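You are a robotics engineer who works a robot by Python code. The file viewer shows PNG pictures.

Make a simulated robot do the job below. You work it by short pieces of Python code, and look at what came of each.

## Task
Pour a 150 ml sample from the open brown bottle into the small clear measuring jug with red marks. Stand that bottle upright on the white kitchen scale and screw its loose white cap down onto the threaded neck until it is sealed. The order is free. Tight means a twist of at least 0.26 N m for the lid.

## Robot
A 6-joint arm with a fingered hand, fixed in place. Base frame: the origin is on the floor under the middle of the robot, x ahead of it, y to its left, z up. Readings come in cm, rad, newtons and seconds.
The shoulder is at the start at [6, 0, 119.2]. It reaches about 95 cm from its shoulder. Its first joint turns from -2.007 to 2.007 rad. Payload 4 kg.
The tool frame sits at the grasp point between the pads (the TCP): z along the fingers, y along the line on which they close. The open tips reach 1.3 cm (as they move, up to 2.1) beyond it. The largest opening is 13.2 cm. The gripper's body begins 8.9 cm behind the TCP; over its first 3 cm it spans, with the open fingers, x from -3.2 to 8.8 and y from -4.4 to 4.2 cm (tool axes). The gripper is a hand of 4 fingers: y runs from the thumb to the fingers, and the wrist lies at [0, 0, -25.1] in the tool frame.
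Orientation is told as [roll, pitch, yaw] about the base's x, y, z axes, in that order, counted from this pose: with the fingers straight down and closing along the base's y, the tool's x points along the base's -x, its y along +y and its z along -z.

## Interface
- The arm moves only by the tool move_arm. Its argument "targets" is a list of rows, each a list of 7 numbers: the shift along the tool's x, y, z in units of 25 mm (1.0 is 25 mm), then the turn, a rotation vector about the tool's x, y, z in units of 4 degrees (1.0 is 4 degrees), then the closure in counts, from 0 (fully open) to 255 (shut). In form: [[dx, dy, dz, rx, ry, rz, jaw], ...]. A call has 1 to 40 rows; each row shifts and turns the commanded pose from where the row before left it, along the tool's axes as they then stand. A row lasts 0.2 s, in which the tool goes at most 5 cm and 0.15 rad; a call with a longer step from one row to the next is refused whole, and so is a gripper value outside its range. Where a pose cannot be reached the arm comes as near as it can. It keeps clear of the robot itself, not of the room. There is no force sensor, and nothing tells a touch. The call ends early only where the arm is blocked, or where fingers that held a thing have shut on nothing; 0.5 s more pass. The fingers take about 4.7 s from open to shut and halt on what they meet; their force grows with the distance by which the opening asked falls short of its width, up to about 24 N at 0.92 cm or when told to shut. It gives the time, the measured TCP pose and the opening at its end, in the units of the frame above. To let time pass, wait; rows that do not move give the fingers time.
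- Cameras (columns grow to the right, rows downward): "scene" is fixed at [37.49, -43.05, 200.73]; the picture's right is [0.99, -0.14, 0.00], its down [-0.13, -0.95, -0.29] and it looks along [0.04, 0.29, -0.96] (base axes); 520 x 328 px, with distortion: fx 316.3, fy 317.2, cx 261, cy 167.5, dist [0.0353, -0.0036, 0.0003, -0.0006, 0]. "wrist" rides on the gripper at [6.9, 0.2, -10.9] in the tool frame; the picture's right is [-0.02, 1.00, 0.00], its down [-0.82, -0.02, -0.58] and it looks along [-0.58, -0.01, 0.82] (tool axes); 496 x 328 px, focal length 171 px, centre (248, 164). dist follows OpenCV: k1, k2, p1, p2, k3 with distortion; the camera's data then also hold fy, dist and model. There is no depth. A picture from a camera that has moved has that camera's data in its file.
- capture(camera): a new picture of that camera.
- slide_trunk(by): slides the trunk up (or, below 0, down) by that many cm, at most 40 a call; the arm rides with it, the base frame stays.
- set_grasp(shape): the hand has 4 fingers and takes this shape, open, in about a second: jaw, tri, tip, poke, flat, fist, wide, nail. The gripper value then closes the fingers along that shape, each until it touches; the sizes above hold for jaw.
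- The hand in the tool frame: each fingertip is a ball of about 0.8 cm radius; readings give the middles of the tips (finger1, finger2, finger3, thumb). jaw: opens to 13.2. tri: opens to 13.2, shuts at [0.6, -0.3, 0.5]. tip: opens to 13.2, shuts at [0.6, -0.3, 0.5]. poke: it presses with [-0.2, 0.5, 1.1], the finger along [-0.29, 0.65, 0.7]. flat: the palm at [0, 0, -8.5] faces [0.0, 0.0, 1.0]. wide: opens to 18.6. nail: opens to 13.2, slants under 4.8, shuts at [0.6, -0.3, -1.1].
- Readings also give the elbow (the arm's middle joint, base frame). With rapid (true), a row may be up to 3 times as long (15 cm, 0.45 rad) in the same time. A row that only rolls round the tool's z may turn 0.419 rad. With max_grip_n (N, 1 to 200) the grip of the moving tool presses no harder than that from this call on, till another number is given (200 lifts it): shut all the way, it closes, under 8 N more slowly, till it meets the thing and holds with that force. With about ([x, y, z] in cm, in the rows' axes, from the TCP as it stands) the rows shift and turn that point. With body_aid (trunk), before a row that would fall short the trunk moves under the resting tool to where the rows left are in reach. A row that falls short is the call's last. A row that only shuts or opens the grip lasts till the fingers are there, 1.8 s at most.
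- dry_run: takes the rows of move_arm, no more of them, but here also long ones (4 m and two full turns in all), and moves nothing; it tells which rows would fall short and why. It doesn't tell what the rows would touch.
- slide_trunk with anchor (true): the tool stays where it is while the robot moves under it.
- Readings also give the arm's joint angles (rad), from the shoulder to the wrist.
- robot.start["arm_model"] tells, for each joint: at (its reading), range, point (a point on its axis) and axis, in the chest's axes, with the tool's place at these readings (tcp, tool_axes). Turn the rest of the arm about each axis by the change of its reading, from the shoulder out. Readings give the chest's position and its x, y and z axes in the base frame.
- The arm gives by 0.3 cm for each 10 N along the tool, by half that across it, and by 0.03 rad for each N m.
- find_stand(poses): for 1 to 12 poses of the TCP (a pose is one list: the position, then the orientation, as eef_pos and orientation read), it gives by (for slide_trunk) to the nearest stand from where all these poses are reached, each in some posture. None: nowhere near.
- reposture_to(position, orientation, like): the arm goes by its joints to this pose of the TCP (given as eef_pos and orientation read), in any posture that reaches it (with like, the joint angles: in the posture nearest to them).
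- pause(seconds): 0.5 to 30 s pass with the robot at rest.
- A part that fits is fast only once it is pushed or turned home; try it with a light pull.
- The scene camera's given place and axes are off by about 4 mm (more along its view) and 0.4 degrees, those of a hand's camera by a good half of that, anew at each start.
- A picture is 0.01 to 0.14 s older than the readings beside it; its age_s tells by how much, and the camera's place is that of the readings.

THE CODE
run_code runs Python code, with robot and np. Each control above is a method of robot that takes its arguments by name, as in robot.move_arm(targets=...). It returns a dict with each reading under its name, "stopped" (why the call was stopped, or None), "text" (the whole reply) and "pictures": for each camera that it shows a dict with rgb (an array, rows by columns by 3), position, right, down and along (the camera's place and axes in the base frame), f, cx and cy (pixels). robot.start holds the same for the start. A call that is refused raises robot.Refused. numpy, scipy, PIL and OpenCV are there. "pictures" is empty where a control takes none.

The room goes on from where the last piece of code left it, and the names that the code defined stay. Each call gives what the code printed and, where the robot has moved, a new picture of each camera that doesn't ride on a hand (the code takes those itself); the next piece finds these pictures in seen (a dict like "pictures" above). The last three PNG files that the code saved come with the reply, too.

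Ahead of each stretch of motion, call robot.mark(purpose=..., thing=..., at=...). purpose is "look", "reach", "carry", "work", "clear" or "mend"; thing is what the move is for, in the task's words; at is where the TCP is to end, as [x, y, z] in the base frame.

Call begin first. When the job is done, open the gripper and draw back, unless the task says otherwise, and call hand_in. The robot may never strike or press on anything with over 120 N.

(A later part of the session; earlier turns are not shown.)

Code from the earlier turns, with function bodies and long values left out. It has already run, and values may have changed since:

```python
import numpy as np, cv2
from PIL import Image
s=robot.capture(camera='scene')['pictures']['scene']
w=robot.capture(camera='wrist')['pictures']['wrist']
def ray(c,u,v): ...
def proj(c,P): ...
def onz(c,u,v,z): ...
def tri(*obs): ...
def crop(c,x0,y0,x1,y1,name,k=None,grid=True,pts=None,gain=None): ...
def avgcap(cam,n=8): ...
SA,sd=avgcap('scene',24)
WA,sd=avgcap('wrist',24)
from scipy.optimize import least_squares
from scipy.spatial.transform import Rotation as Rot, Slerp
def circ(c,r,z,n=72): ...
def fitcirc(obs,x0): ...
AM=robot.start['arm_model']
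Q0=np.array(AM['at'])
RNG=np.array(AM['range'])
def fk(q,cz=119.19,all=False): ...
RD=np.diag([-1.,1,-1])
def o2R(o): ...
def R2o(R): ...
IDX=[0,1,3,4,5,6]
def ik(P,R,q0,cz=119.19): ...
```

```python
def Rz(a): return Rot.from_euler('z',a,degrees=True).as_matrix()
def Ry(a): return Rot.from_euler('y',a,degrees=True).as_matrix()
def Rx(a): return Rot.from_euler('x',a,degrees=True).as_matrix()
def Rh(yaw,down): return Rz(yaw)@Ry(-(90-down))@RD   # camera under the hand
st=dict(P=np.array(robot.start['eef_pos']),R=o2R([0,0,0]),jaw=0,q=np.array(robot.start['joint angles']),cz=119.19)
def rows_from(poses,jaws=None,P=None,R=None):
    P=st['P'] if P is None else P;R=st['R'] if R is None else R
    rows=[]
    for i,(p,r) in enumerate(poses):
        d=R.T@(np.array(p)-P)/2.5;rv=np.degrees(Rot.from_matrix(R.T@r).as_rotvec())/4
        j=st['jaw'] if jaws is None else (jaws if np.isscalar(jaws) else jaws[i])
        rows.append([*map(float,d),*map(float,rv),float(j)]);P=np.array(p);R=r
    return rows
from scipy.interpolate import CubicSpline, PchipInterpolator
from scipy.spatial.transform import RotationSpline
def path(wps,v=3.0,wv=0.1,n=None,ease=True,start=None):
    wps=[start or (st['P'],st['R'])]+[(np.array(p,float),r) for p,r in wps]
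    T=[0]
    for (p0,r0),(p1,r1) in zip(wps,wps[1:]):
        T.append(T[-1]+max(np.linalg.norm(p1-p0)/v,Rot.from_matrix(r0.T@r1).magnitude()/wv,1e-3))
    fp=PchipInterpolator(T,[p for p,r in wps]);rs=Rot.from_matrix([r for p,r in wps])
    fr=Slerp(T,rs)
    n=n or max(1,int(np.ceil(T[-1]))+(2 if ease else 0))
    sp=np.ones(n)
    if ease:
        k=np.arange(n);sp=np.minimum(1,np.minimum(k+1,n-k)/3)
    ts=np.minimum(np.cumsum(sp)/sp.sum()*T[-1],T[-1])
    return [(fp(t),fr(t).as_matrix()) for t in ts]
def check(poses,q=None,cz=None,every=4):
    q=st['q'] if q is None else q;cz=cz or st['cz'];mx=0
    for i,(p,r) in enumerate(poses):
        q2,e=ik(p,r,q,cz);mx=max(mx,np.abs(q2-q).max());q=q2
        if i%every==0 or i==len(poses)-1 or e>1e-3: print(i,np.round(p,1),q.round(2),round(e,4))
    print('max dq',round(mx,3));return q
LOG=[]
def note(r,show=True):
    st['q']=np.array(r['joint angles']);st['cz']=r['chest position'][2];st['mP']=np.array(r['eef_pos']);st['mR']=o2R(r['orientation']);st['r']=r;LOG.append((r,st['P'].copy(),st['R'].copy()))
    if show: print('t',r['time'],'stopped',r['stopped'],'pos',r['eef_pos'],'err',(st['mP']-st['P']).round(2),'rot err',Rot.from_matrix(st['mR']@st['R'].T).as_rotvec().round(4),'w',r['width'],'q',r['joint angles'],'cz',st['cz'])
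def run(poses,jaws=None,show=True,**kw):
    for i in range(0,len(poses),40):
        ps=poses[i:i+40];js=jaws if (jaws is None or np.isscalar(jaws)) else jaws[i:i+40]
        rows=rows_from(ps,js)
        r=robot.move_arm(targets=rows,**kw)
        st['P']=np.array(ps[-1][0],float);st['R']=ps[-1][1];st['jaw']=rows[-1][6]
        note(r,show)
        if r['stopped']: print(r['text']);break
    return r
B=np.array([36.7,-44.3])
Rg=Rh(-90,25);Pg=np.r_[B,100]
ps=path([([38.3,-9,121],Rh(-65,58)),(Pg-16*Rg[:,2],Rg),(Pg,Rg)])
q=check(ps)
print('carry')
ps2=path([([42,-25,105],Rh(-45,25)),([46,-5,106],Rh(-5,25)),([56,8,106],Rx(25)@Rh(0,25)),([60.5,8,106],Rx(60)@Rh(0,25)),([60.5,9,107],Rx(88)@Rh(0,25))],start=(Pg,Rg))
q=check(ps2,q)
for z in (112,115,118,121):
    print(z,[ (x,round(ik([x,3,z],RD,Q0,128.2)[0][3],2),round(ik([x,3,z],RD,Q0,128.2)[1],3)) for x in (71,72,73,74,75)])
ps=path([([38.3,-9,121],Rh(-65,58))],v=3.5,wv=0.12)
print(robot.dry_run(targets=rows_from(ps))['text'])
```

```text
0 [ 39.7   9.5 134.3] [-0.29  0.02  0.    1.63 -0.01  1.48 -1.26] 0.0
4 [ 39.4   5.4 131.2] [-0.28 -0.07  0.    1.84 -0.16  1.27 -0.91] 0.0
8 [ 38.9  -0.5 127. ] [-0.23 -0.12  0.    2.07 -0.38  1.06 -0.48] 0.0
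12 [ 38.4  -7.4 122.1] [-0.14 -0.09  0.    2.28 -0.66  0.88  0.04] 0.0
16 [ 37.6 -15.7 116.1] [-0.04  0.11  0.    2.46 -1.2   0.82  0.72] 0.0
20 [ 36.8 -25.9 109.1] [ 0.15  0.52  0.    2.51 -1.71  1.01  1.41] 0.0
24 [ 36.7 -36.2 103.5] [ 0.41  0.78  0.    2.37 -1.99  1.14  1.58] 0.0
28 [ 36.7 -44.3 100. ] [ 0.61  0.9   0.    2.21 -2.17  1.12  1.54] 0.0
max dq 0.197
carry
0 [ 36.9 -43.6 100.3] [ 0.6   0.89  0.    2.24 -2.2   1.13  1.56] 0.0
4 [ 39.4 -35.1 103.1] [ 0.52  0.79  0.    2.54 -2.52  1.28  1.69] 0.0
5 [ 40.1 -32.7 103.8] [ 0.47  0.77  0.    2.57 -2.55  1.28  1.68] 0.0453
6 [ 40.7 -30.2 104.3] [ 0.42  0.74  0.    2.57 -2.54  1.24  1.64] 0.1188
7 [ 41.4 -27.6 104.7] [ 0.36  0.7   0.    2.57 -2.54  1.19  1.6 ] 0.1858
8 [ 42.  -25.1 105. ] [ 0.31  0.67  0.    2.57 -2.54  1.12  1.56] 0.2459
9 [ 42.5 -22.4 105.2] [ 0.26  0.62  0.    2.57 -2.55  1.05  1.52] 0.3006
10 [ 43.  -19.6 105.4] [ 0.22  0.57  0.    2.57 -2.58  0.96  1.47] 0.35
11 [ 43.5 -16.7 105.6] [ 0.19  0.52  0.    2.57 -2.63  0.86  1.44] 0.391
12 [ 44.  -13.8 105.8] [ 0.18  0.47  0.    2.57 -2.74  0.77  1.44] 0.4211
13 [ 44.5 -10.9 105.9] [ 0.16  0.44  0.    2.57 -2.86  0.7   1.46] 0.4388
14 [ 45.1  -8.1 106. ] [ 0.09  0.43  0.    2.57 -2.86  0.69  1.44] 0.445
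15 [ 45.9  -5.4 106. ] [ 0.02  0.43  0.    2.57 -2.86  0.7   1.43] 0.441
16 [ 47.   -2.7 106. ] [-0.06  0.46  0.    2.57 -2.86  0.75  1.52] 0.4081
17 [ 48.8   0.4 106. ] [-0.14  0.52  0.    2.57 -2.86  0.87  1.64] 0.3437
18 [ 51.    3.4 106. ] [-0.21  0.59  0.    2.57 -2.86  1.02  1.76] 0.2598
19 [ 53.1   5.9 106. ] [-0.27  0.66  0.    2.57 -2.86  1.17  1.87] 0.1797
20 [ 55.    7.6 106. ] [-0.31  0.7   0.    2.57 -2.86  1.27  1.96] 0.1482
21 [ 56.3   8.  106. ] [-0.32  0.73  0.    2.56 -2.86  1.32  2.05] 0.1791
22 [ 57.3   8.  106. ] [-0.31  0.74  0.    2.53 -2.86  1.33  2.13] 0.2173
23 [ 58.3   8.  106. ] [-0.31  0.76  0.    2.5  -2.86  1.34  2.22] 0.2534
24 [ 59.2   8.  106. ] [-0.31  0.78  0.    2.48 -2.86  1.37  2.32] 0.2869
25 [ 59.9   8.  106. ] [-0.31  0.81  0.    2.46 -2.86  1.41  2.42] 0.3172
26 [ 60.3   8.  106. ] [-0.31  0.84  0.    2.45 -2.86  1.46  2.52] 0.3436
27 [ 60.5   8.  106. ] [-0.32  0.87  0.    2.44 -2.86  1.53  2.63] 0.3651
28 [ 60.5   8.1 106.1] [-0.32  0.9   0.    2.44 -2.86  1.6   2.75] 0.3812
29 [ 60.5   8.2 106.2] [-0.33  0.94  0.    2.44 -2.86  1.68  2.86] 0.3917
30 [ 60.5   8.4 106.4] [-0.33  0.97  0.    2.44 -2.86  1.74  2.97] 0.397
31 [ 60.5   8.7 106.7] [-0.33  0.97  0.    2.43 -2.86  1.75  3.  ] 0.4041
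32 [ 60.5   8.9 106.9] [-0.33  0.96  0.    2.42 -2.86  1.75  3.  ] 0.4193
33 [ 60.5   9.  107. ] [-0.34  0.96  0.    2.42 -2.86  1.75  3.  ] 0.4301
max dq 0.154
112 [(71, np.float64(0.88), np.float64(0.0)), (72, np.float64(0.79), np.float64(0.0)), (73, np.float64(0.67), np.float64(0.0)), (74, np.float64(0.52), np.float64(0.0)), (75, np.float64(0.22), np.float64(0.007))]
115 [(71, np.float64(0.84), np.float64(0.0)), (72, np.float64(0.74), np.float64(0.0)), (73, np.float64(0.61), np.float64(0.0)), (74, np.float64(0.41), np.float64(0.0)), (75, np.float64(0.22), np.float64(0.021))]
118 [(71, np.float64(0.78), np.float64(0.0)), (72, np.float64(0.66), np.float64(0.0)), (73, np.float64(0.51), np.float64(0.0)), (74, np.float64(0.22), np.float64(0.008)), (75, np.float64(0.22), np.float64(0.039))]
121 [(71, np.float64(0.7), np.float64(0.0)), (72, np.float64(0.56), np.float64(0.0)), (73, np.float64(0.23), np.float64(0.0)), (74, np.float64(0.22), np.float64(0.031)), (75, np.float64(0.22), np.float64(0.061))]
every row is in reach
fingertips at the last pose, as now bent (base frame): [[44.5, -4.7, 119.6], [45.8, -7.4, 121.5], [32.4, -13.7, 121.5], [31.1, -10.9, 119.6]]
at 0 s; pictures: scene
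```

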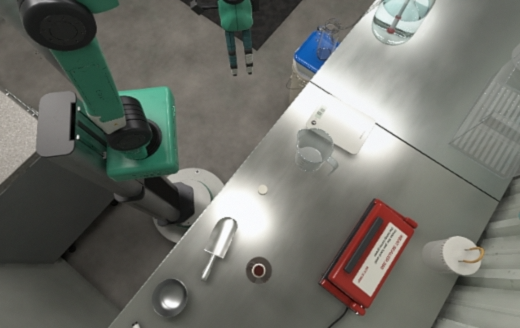

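```python
J=np.array([60.5,-8.1])
def pourpose(yaw,alpha,th,side,L=15,lip=None):
    # side +1: mouth tips to the right of the hand's heading
    T=Rz(yaw)@Rx(side*th)@Rz(-yaw);R=T@Rh(yaw,alpha);a=T[:,2]
    e=Rz(yaw)@np.array([0,-side,0.])
    M=np.r_[J,108]-2*e if lip is None else lip
    return M-L*a,R
for cz in (110,119.2,128.2):
  for side in (1,-1):
    for yaw in (-110,-90,-75,-60,-45,-30):
        q=np.array([0,0.6,0,2.2,-1.9,1.0,1.3]);out=[]
        for th in (0,30,60,90):
            P,R=pourpose(yaw,25,th,side)
            if th<60: P=pourpose(yaw,25,90,side)[0]
            q,e=ik(P,R,q,cz)
            if th in(0,90): out.append((q[IDX].round(2),round(float(e),3)))
        print(cz,side,yaw,P.round(0),*out[0],*out[1])
```

```text
110 1 -110 [ 76. -14. 108.] [-0.12  1.36  0.22 -1.12  1.75  0.21] 0.312 [-0.16  1.57  0.06 -1.57  1.65  1.63] 0.0
110 1 -90 [ 78.  -8. 108.] [-0.21  1.36  0.22 -1.14  1.66  0.09] 0.128 [-0.24  1.59  0.03 -1.58  1.54  1.62] 0.203
110 1 -75 [ 77.  -4. 108.] [-0.27  1.18  0.61 -1.14  1.49  0.2 ] 0.0 [-0.28  0.99  1.45 -1.9   1.3   2.48] 0.0
110 1 -60 [ 75.   0. 108.] [-0.34  0.93  1.17 -1.27  1.2   0.43] 0.0 [-0.3   0.88  1.73 -2.16  1.25  2.71] 0.0
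110 1 -45 [ 73.   4. 108.] [-0.38  0.75  1.55 -1.48  0.99  0.61] 0.0 [-0.28  0.79  1.98 -2.47  1.28  2.92] 0.0
110 1 -30 [ 69.   7. 108.] [-0.4   0.61  1.86 -1.8   0.83  0.84] 0.0 [-0.25  0.72  2.18 -2.77  1.33  3.  ] 0.062
110 -1 -110 [ 45.  -2. 108.] [-0.39  0.67  1.73 -0.74  1.67  1.05] 0.0 [-0.3   0.91  1.54 -0.66  2.01 -0.4 ] 0.198
110 -1 -90 [ 44.  -8. 108.] [-0.37  0.49  2.11 -1.04  1.37  1.07] 0.0 [-0.3   0.87  1.75 -0.91  1.91 -0.4 ] 0.0
110 -1 -75 [ 44. -12. 108.] [-0.29  0.39  2.34 -1.36  1.18  1.13] 0.0 [-0.28  0.79  2.   -1.14  1.72 -0.32] 0.0
110 -1 -60 [ 46. -17. 108.] [-0.11  0.31  2.51 -1.82  1.03  1.23] 0.0 [-0.22  0.73  2.21 -1.44  1.6  -0.2 ] 0.0
110 -1 -45 [ 48. -20. 108.] [ 0.15  0.29  2.57 -2.39  0.91  1.35] 0.003 [-0.1   0.69  2.36 -1.82  1.55 -0.08] 0.0
110 -1 -30 [ 52. -23. 108.] [ 0.36  0.31  2.49 -2.86  0.8   1.45] 0.052 [ 0.07  0.68  2.44 -2.25  1.56 -0.01] 0.0
119.2 1 -110 [ 76. -14. 108.] [-0.12  1.47  0.22 -1.07  1.7   0.32] 0.294 [-0.16  1.64  0.22 -1.55  1.63  1.86] 0.021
119.2 1 -90 [ 78.  -8. 108.] [-0.21  1.48  0.22 -1.12  1.61  0.21] 0.112 [-0.24  1.73  0.03 -1.61  1.52  1.77] 0.173
119.2 1 -75 [ 77.  -4. 108.] [-0.27  1.28  0.69 -1.16  1.42  0.37] 0.0 [-0.28  1.17  1.39 -1.93  1.34  2.6 ] 0.0
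119.2 1 -60 [ 75.   0. 108.] [-0.34  1.06  1.21 -1.33  1.16  0.61] 0.0 [-0.3   1.08  1.68 -2.2   1.34  2.83] 0.0
119.2 1 -45 [ 73.   4. 108.] [-0.38  0.91  1.58 -1.6   0.98  0.84] 0.0 [-0.29  1.01  1.92 -2.49  1.4   3.  ] 0.016
119.2 1 -30 [ 69.   7. 108.] [-0.4   0.79  1.9  -1.98  0.9   1.11] 0.0 [-0.24  0.96  2.12 -2.79  1.49  3.  ] 0.125
119.2 -1 -110 [ 45.  -2. 108.] [-0.39  0.84  1.76 -0.73  1.52  1.18] 0.0 [-0.28  1.14  1.41 -0.61  2.01 -0.33] 0.093
119.2 -1 -90 [ 44.  -8. 108.] [-0.37  0.71  2.15 -1.09  1.25  1.29] 0.0 [-0.3   1.07  1.7  -0.87  1.81 -0.28] 0.0
119.2 -1 -75 [ 44. -12. 108.] [-0.29  0.65  2.38 -1.49  1.14  1.45] 0.0 [-0.28  1.01  1.95 -1.12  1.65 -0.17] 0.0
119.2 -1 -60 [ 46. -17. 108.] [-0.11  0.62  2.55 -2.    1.15  1.6 ] 0.0 [-0.22  0.98  2.15 -1.44  1.57 -0.01] 0.0
119.2 -1 -45 [ 48. -20. 108.] [ 0.13  0.61  2.57 -2.46  1.14  1.58] 0.054 [-0.1   0.97  2.3  -1.81  1.6   0.13] 0.0
119.2 -1 -30 [ 52. -23. 108.] [ 0.33  0.62  2.53 -2.86  1.14  1.54] 0.081 [ 0.07  0.97  2.38 -2.24  1.7   0.16] 0.0
128.2 1 -110 [ 76. -14. 108.] [-0.11  1.59  0.22 -1.04  1.63  0.42] 0.31 [-0.16  1.76  0.22 -1.55  1.58  1.98] 0.083
128.2 1 -90 [ 78.  -8. 108.] [-0.21  1.6   0.22 -1.11  1.54  0.32] 0.131 [-0.24  1.87  0.03 -1.63  1.47  1.91] 0.104
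128.2 1 -75 [ 77.  -4. 108.] [-0.27  1.45  0.59 -1.17  1.39  0.44] 0.0 [-0.28  1.37  1.26 -1.94  1.37  2.67] 0.0
128.2 1 -60 [ 75.   0. 108.] [-0.34  1.22  1.16 -1.39  1.13  0.73] 0.0 [-0.3   1.29  1.56 -2.21  1.39  2.9 ] 0.0
128.2 1 -45 [ 73.   4. 108.] [-0.38  1.09  1.54 -1.7   1.    1.  ] 0.0 [-0.3   1.23  1.78 -2.46  1.46  3.  ] 0.07
128.2 1 -30 [ 69.   7. 108.] [-0.4   0.99  1.86 -2.08  0.97  1.29] 0.0 [-0.23  1.21  2.   -2.83  1.62  3.  ] 0.163
128.2 -1 -110 [ 45.  -2. 108.] [-0.39  1.03  1.72 -0.74  1.41  1.29] 0.0 [-0.27  1.37  1.23 -0.59  2.01 -0.29] 0.041
128.2 -1 -90 [ 44.  -8. 108.] [-0.37  0.94  2.11 -1.16  1.17  1.47] 0.0 [-0.3   1.28  1.58 -0.86  1.76 -0.21] 0.0
128.2 -1 -75 [ 44. -12. 108.] [-0.29  0.92  2.34 -1.6   1.13  1.7 ] 0.0 [-0.28  1.23  1.83 -1.12  1.61 -0.07] 0.0
128.2 -1 -60 [ 46. -17. 108.] [-0.11  0.93  2.5  -2.08  1.26  1.85] 0.0 [-0.22  1.22  2.03 -1.44  1.56  0.1 ] 0.0
128.2 -1 -45 [ 48. -20. 108.] [ 0.15  0.94  2.56 -2.57  1.43  1.78] 0.0 [-0.1   1.22  2.17 -1.81  1.63  0.24] 0.0
128.2 -1 -30 [ 52. -23. 108.] [ 0.31  0.93  2.48 -2.86  1.4   1.61] 0.092 [ 0.07  1.23  2.24 -2.22  1.78  0.26] 0.0
at 0 s; pictures: none, as the robot has not moved
```

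```python
robot.mark(purpose='reach',thing='open brown bottle',at=[36.7,-44.3,100])
ps=path([([38.0,-13,118],Rh(-76,48))],v=3.5,wv=0.12)
check(ps,every=6)
r=run(ps)
W1,_=avgcap('wrist',16)
crop(W1,0,0,496,328,'w.png',k=3)
```

```text
0 [ 39.6   9.3 134.1] [-0.28  0.02  0.    1.64 -0.02  1.47 -1.26] 0.0
6 [ 38.9  -0.7 126.9] [-0.23 -0.11  0.    2.07 -0.38  1.08 -0.59] 0.0
12 [ 38.1 -11.2 119.3] [-0.14  0.02  0.    2.37 -0.94  0.89  0.46] 0.0
14 [ 38. -13. 118.] [-0.12  0.07  0.    2.4  -1.03  0.89  0.64] 0.0
max dq 0.189
t 3.4 stopped None pos [37.98, -12.87, 118.12] err [-0.02  0.13  0.12] rot err [-0.0015  0.0019 -0.0036] w 13.19 q [-0.124, 0.072, 0.0, 2.393, -1.026, 0.894, 0.644] cz 119.19
at 3 s; pictures: scene, w.png
```

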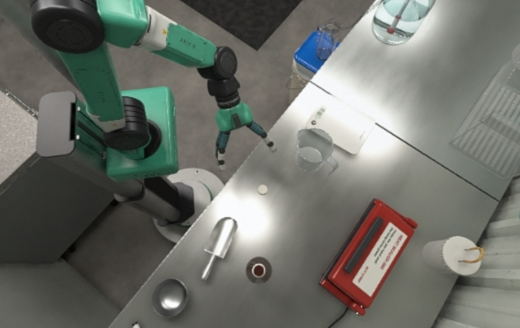

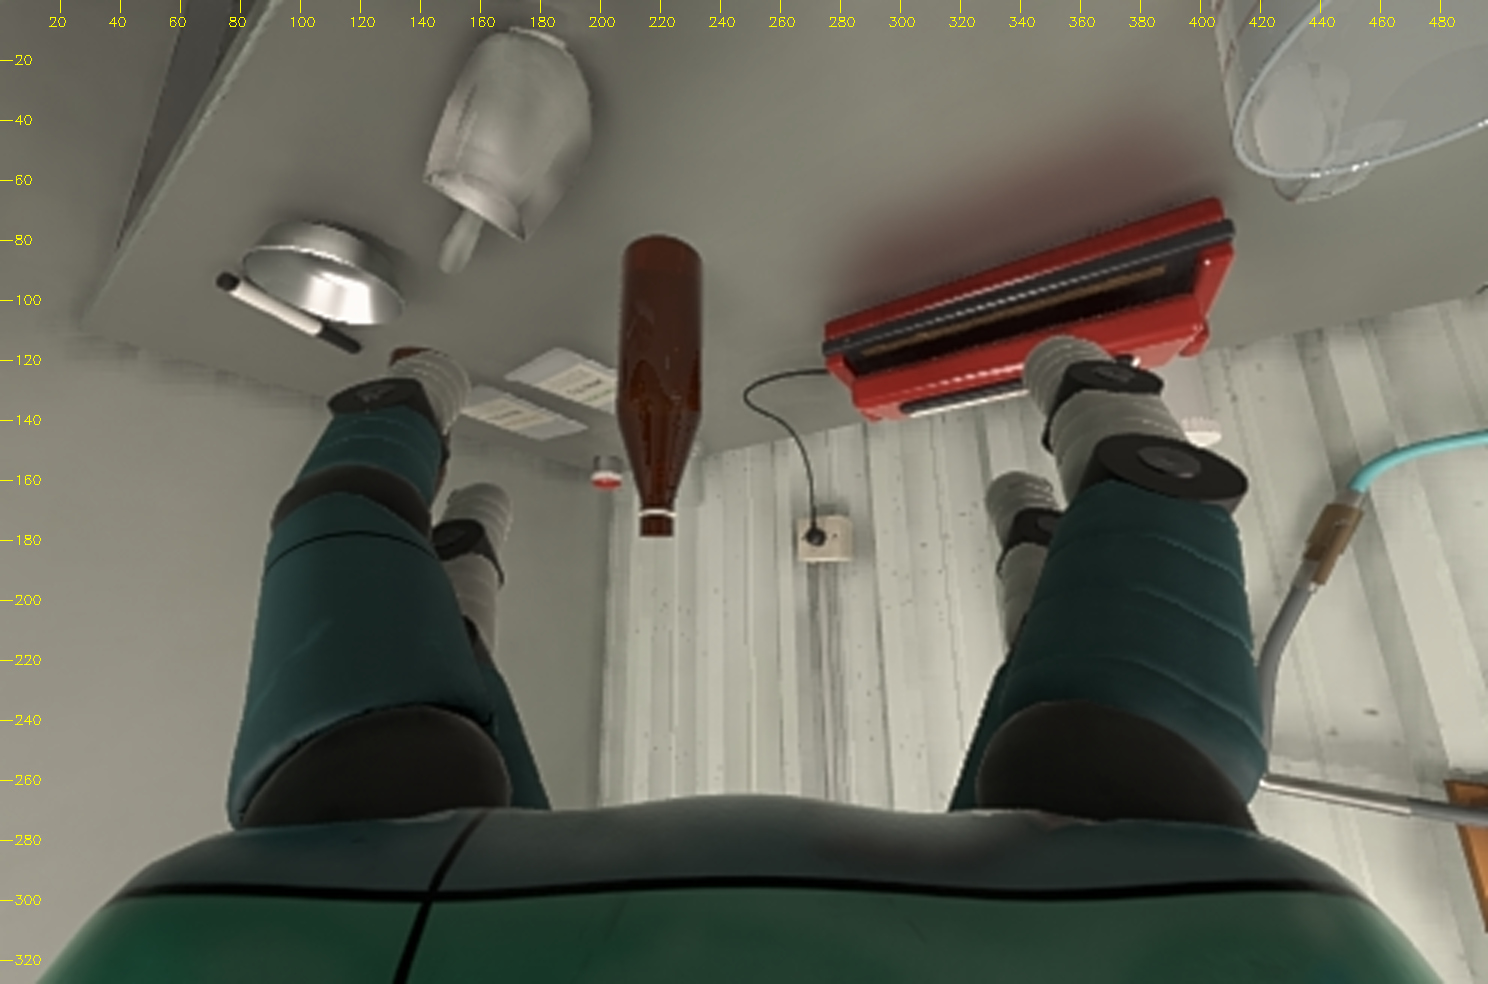

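```python
print(W1['position'])
print('top',tri((s,258.8,270.5),(W1,218.8,178.6)))
print('ring',tri((s,258.8,270.4),(W1,219,171.3)))
for v in (80,85,100,120,135,140,150,160,170,178.6):
    o,d=ray(W1,219.5,v);t=(-44.2-o[1])/d[1];print(v,(o+t*d).round(2), 'cm/px',round((t*d@W1['along'])/171,4))
print(onz(W1,220,78.7,89))
print('scoop', tri((s,613/3,748/3),(W1,141.5,60)),tri((s,672/3,772/3),(W1,175,80)))
crop(W1,170,70,270,190,'w.png',gain=(0,130))
crop(W1,390,0,496,80,'w2.png',gain=(50,190))
```

```text
[ 35.16  -0.68 121.51]
top (array([ 37.17, -44.11, 115.57]), [0.39, 0.39])
ring (array([ 37.17, -44.11, 113.7 ]), [0.4, 0.4])
80 [ 37.16 -44.2   86.93] cm/px 0.2887
85 [ 37.2  -44.2   88.57] cm/px 0.2867
100 [ 37.29 -44.2   93.37] cm/px 0.2807
120 [ 37.42 -44.2   99.46] cm/px 0.273
135 [ 37.5  -44.2  103.82] cm/px 0.2676
140 [ 37.53 -44.2  105.23] cm/px 0.2658
150 [ 37.59 -44.2  108.01] cm/px 0.2623
160 [ 37.64 -44.2  110.71] cm/px 0.259
170 [ 37.69 -44.2  113.34] cm/px 0.2557
178.6 [ 37.74 -44.2  115.55] cm/px 0.2529
[ 37.1431857  -41.05852417  89.        ]
scoop (array([ 19.92, -35.41,  91.67]), [0.41, 0.41]) (array([ 26.18, -38.85,  92.87]), [0.31, 0.31])
at 3 s; pictures: w.png, w2.png
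```

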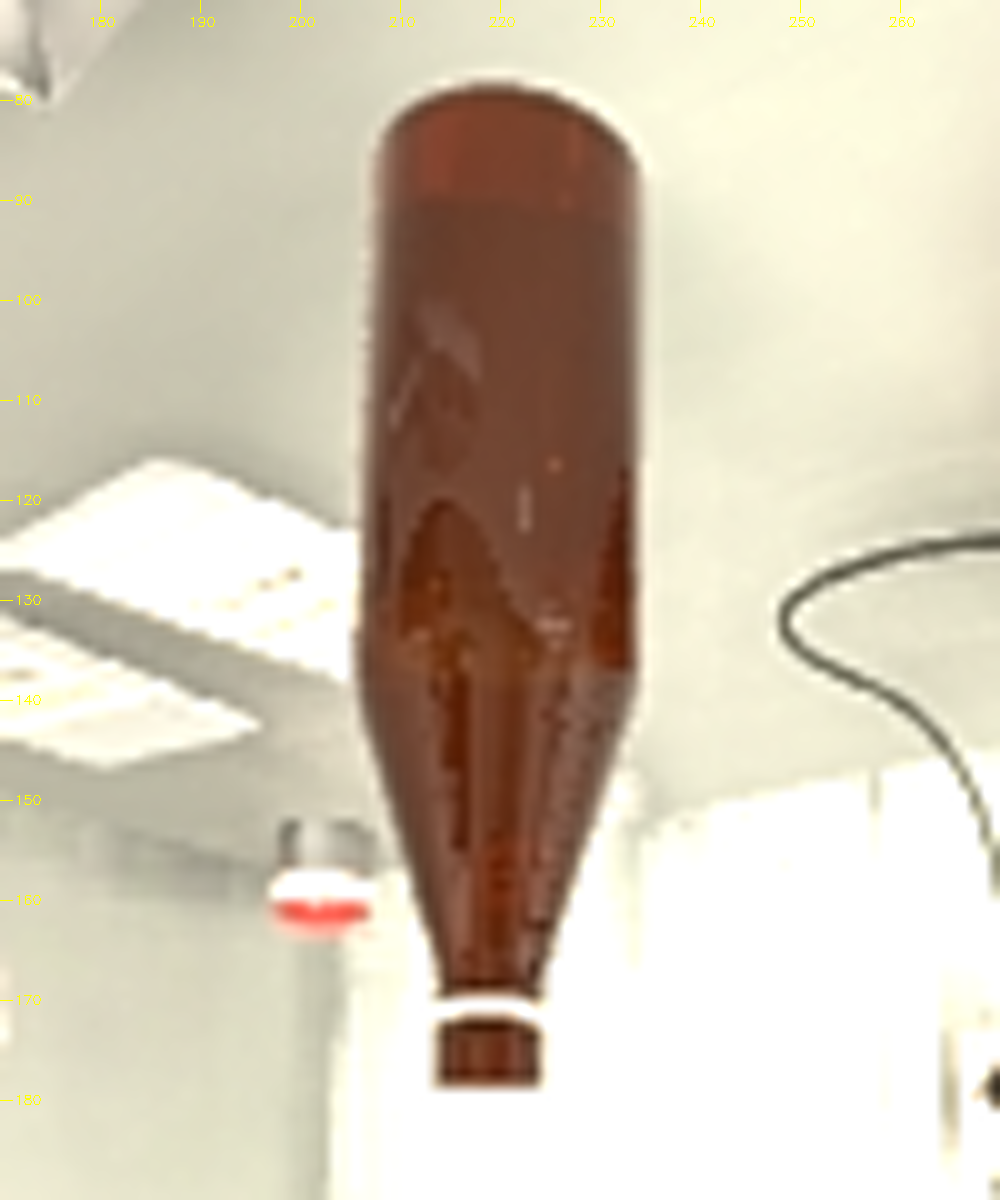

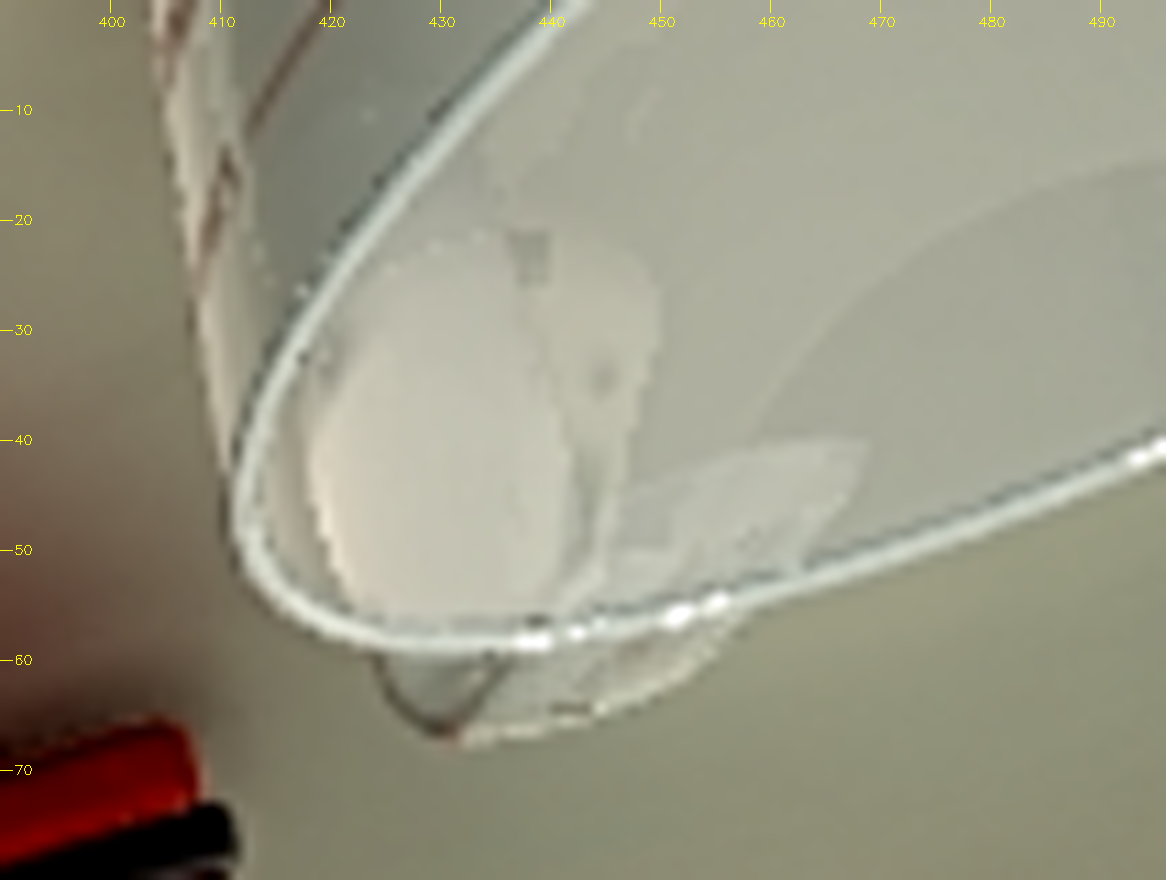

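```python
B=np.array([37.3,-44.3]);Rg=Rh(-88,24);Pg=np.r_[B,100]
ps=path([(Pg-12*Rg[:,2],Rg)],v=3,wv=0.1)
check(ps,every=4)
r=run(ps)
W2,_=avgcap('wrist',24)
crop(W2,0,0,496,328,'w.png',k=3)
crop(W2,180,50,320,280,'w2.png',gain=(0,90))
```

```text
0 [ 38.  -13.8 117.5] [-0.1   0.09  0.    2.41 -1.07  0.88  0.68] 0.0
4 [ 37.5 -22.  112.2] [ 0.08  0.33  0.    2.51 -1.55  0.89  1.17] 0.0
8 [ 37.  -31.1 106.3] [ 0.28  0.66  0.    2.47 -1.9   1.1   1.56] 0.0
10 [ 36.9 -33.3 104.9] [ 0.33  0.75  0.    2.43 -1.95  1.17  1.61] 0.0
max dq 0.136
t 6.1 stopped None pos [36.99, -33.27, 105.03] err [0.07 0.07 0.15] rot err [-0.0011  0.0004 -0.002 ] w 13.19 q [0.328, 0.747, 0.0, 2.429, -1.946, 1.166, 1.604] cz 119.19
at 6 s; pictures: scene, w.png, w2.png
```

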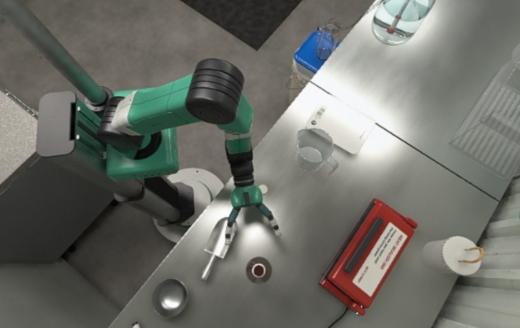

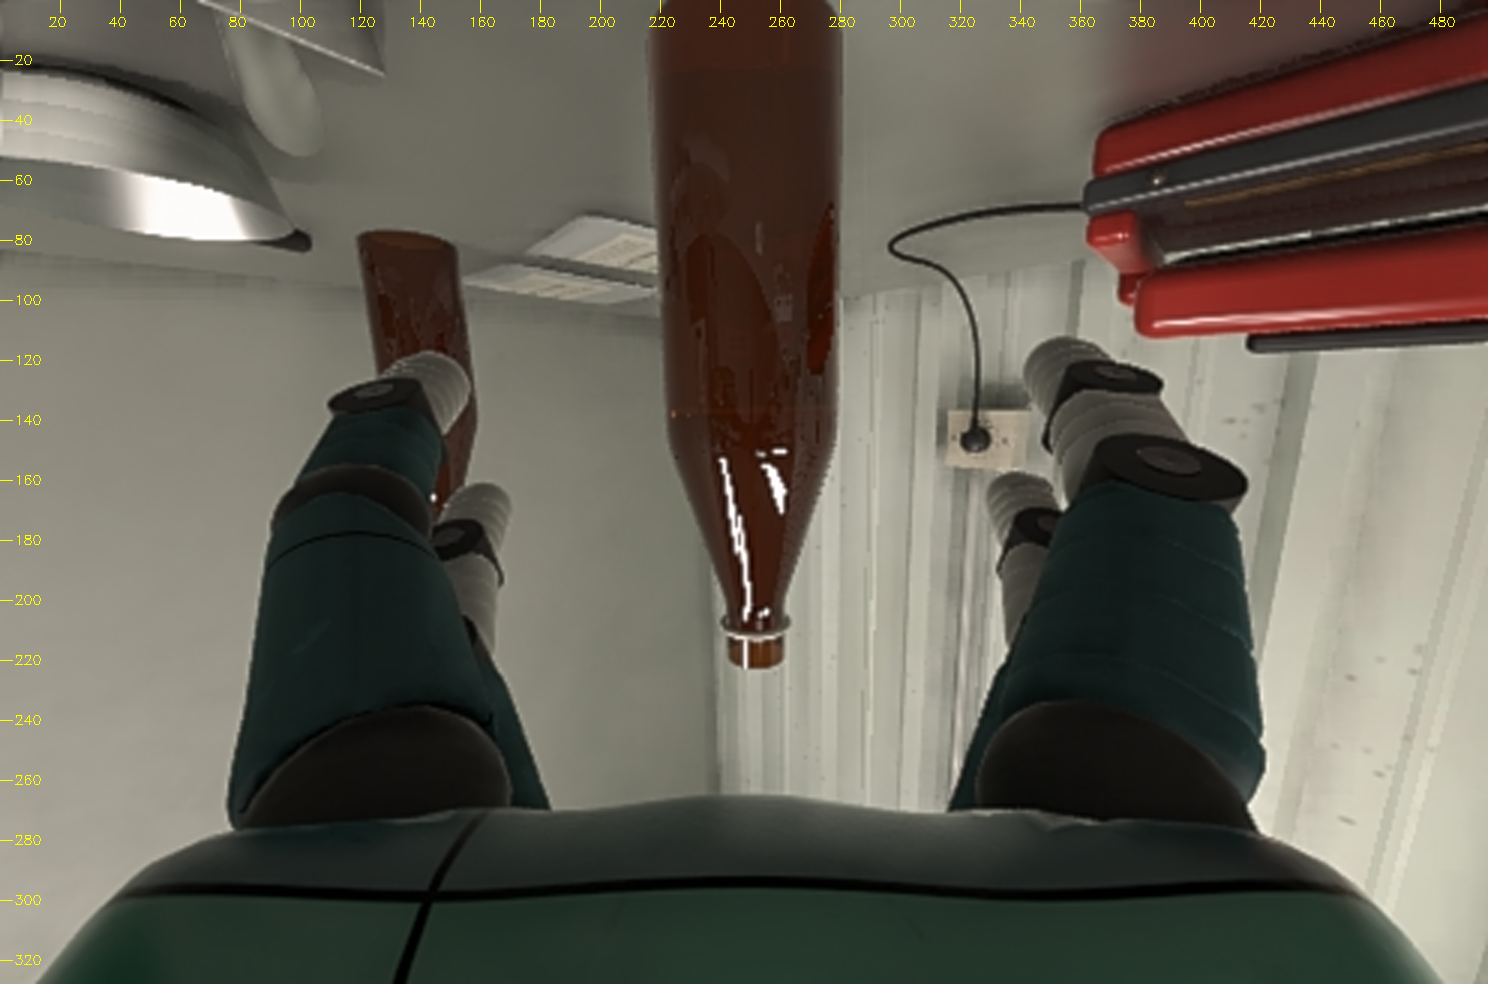

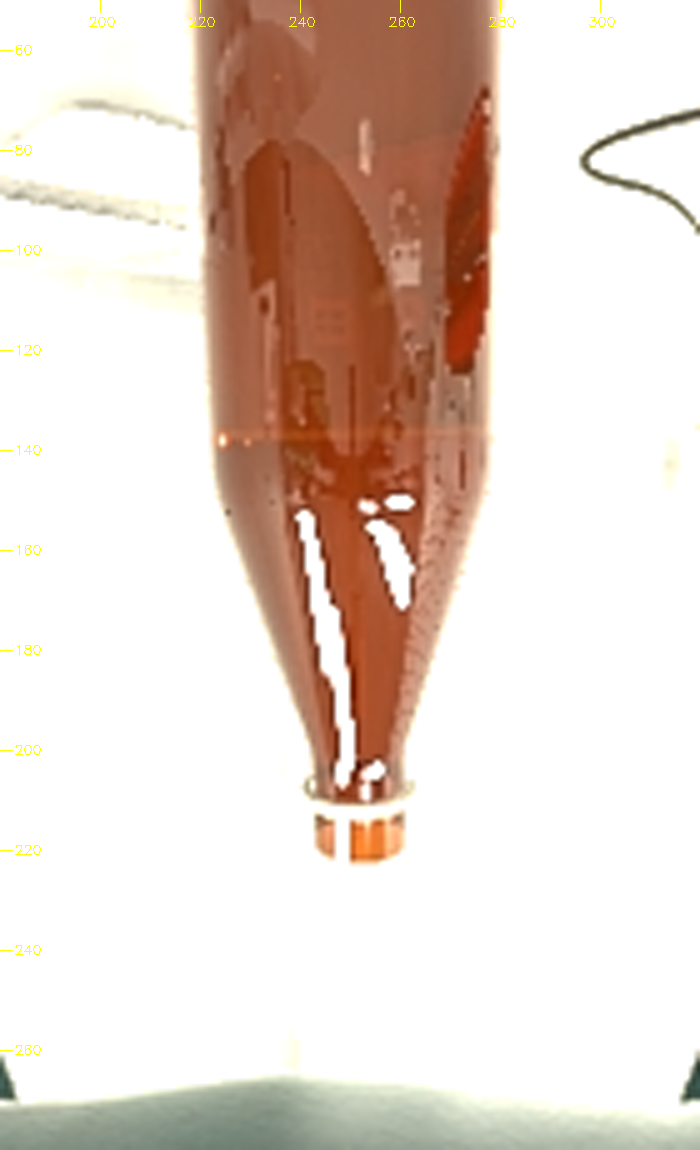

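```python
def lin(a): return (np.clip(a,0,255)/255.)**2.2
def edges_row(c,v,u0,u1,ch=1,gam=False):
    row=c['rgb'][v,:,ch].astype(float)
    if gam: row=lin(row)
    g=np.diff(row)
    m=(u0+u1)//2
    i=u0+np.argmin(g[u0:m]);j=m+np.argmax(g[m:u1])
    def sub(i,sg):
        k=np.arange(i-1,i+2);ww=np.clip(sg*g[k],0,None);return (ww*(k+1)).sum()/ww.sum()
    return sub(i,-1),sub(j,1)
def axdist(c,u,v,C,a=np.array([0,0,1.])):
    o,d=ray(c,u,v);n=np.cross(d,a);n/=np.linalg.norm(n)
    C=np.r_[C[:2],0] if len(C)==2 else np.array(C)
    t=np.linalg.lstsq(np.stack([d,-a],1),C-o,rcond=None)[0]
    return (o-C)@n,t[1]
print(W2['position'])
print('ring',tri((W2,251.6,208),(W1,219,171.6)),tri((W2,251.6,208),(W1,219,171.6),(s,258.8,270.4)))
for Bc in ([37.4,-44.3],):
  for c,vs,u0,u1 in ((W1,[92,100,110,116,145,150,165,175,177],200,240),(W2,list(range(14,222,6))+[215,217],210,288)):
    for v in vs:
        l,rr=edges_row(c,v,u0,u1);a=axdist(c,l,v+.5,Bc);b=axdist(c,rr,v+.5,Bc)
        print(v,round(l,2),round(rr,2),'z',round((a[1]+b[1])/2,2),'r',round(abs(a[0]-b[0])/2,3),'off',round((a[0]+b[0])/2,3))
crop(W2,210,115,290,230,'w2.png',gain=(0,120))
crop(W2,205,0,295,70,'w.png',gain=(10,80))
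```

```text
[ 36.74 -20.3  103.02]
ring (array([ 37.53, -42.92, 113.99]), [0.02, 0.02]) (array([ 37.3 , -43.91, 114.11]), [0.42, 0.39, 0.57])
92 207.89 233.98 z 91.09 r 3.652 off -0.303
100 207.19 233.89 z 93.63 r 3.693 off -0.241
110 206.47 233.88 z 96.72 r 3.736 off -0.201
116 206.33 233.72 z 98.52 r 3.702 off -0.195
145 207.42 231.55 z 106.81 r 3.138 off -0.201
150 209.07 229.88 z 108.17 r 2.691 off -0.215
165 213.31 225.37 z 112.16 r 1.531 off -0.243
175 213.45 224.32 z 114.76 r 1.362 off -0.181
177 213.44 224.37 z 115.27 r 1.366 off -0.196
14 214.96 280.88 z 89.67 r 3.957 off -0.143
20 215.29 280.92 z 90.29 r 3.963 off -0.152
26 216.33 280.93 z 90.92 r 3.926 off -0.203
32 216.0 280.69 z 91.56 r 3.955 off -0.156
38 218.17 280.78 z 92.19 r 3.852 off -0.28
44 217.93 280.75 z 92.84 r 3.889 off -0.251
50 217.4 280.8 z 93.51 r 3.949 off -0.21
56 217.26 280.51 z 94.18 r 3.963 off -0.171
62 218.88 279.96 z 94.84 r 3.854 off -0.225
68 218.39 278.25 z 95.52 r 3.803 off -0.076
74 219.95 279.8 z 96.22 r 3.825 off -0.257
80 219.17 279.85 z 96.93 r 3.901 off -0.198
86 219.37 279.78 z 97.64 r 3.91 off -0.194
92 221.73 279.74 z 98.36 r 3.781 off -0.329
98 220.86 278.05 z 99.08 r 3.754 off -0.153
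104 220.41 278.15 z 99.83 r 3.814 off -0.116
110 235.01 278.21 z 100.58 r 2.878 off -1.071
116 221.08 279.14 z 101.34 r 3.884 off -0.197
122 221.41 279.56 z 102.12 r 3.915 off -0.233
128 221.86 279.55 z 102.9 r 3.911 off -0.248
134 222.1 279.02 z 103.69 r 3.886 off -0.216
140 222.29 278.9 z 104.49 r 3.891 off -0.207
146 223.03 278.69 z 105.31 r 3.853 off -0.23
152 241.95 277.14 z 106.19 r 2.458 off -1.428
158 243.34 255.75 z 107.07 r 0.882 off -0.026
164 244.35 257.7 z 107.94 r 0.956 off -0.222
170 245.32 259.65 z 108.82 r 1.032 off -0.418
176 247.46 269.13 z 109.7 r 1.564 off -1.24
182 248.37 266.99 z 110.61 r 1.355 off -1.146
188 249.37 265.04 z 111.54 r 1.151 off -1.07
194 240.28 263.07 z 112.45 r 1.688 off -0.242
200 241.99 261.6 z 113.41 r 1.465 off -0.245
206 249.34 263.4 z 114.39 r 1.056 off -0.918
212 242.27 261.47 z 115.35 r 1.455 off -0.226
218 249.3 261.26 z 116.36 r 0.913 off -0.733
215 249.32 261.42 z 115.86 r 0.921 off -0.752
217 249.31 261.27 z 116.2 r 0.912 off -0.736
at 6 s; pictures: w2.png, w.png
```

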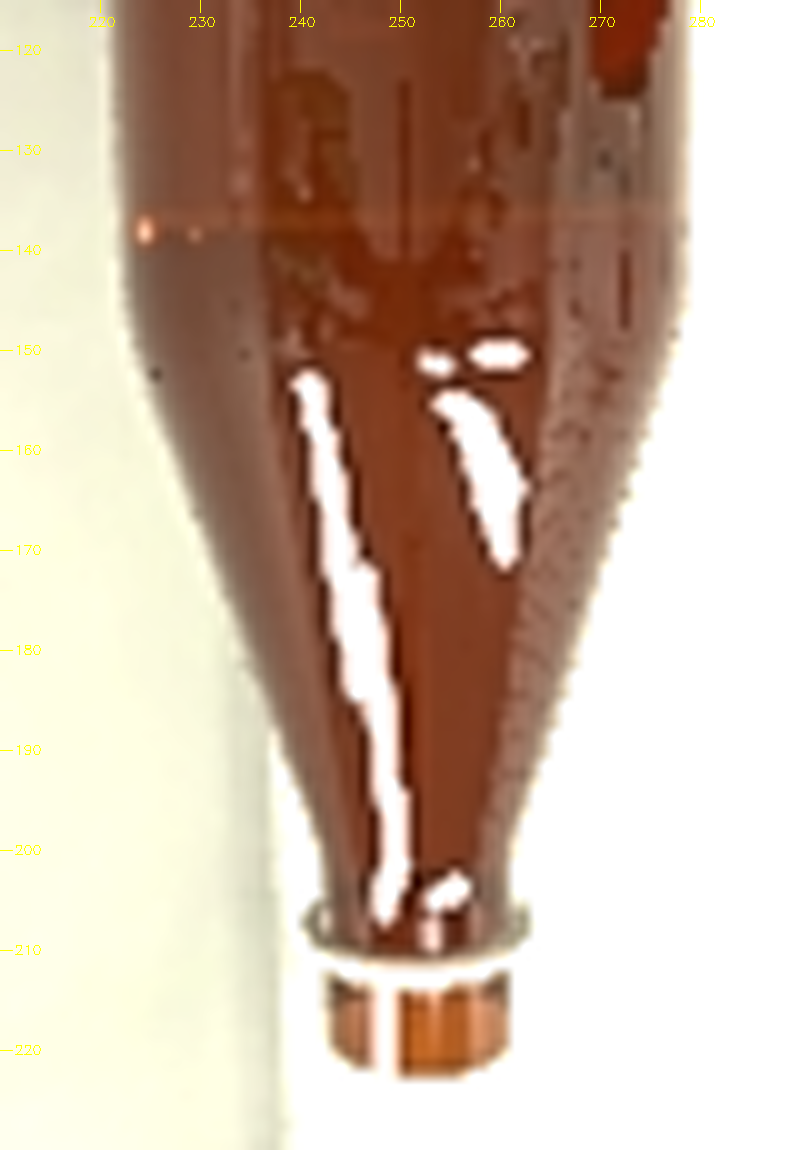

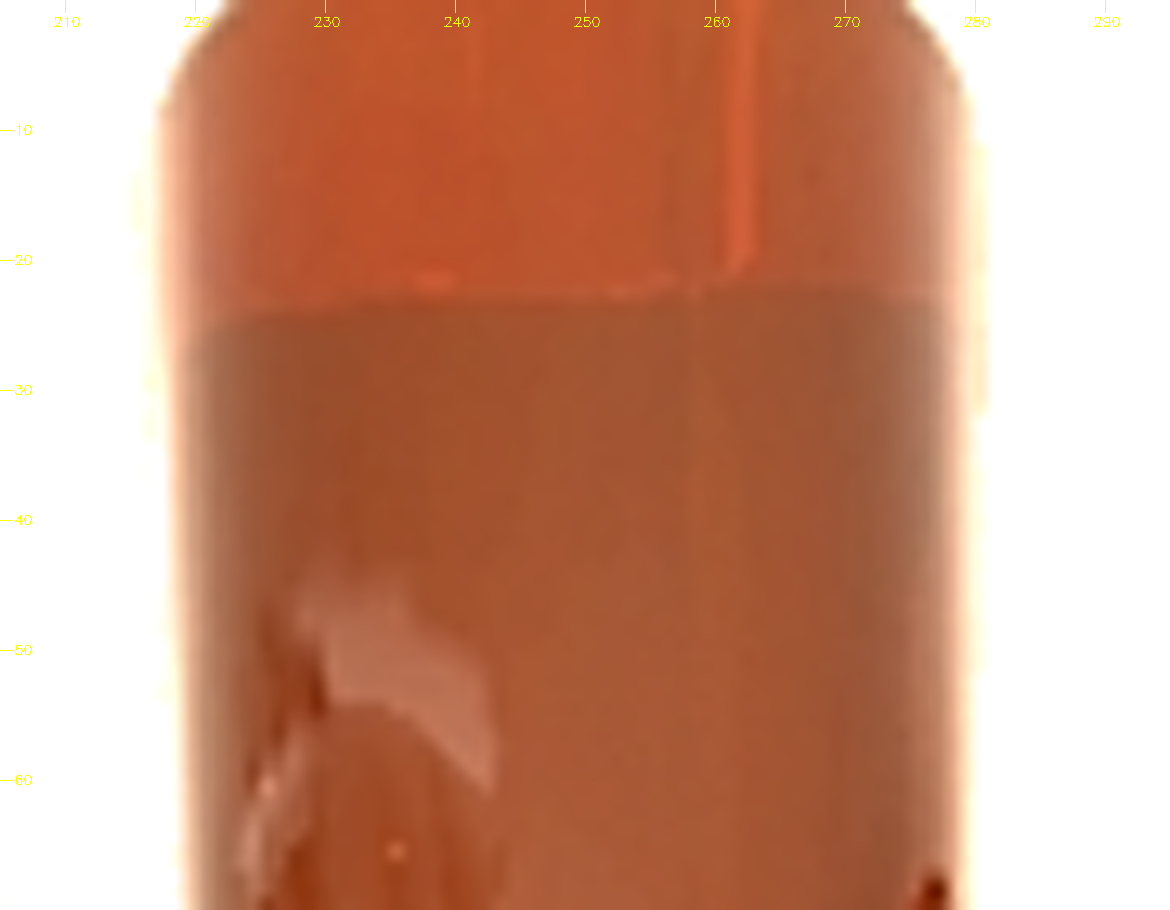

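```python
S2,_=avgcap('scene',8);r2=st['r']
B=np.array([37.5,-43.1]);Pg=np.array([37.5,-43.3,99.6])
robot.mark(purpose='reach',thing='open brown bottle',at=Pg.tolist())
ps=path([(Pg,Rg)],v=2,wv=0.1)
r=run(ps,np.linspace(10,60,len(ps)))
print(r['fingertips'])
W3,_=avgcap('wrist',24);S3,_=avgcap('scene',8);r3=r
crop(W3,0,0,496,328,'w.png',k=3,gain=(0,200))
crop(S3,220,215,300,295,'s.png')
```

```text
t 8.1 stopped None pos [37.39, -43.09, 99.6] err [-0.11  0.21  0.  ] rot err [ 0.0009  0.0013 -0.0019] w 9.81 q [0.581, 0.922, 0.0, 2.229, -2.187, 1.157, 1.576] cz 119.19
[[1.82, 5.67, 0.56], [-1.8, 5.75, 0.6], [-1.79, -5.7, 0.64], [1.85, -5.85, 0.58]]
at 8 s; pictures: scene, w.png, s.png
```

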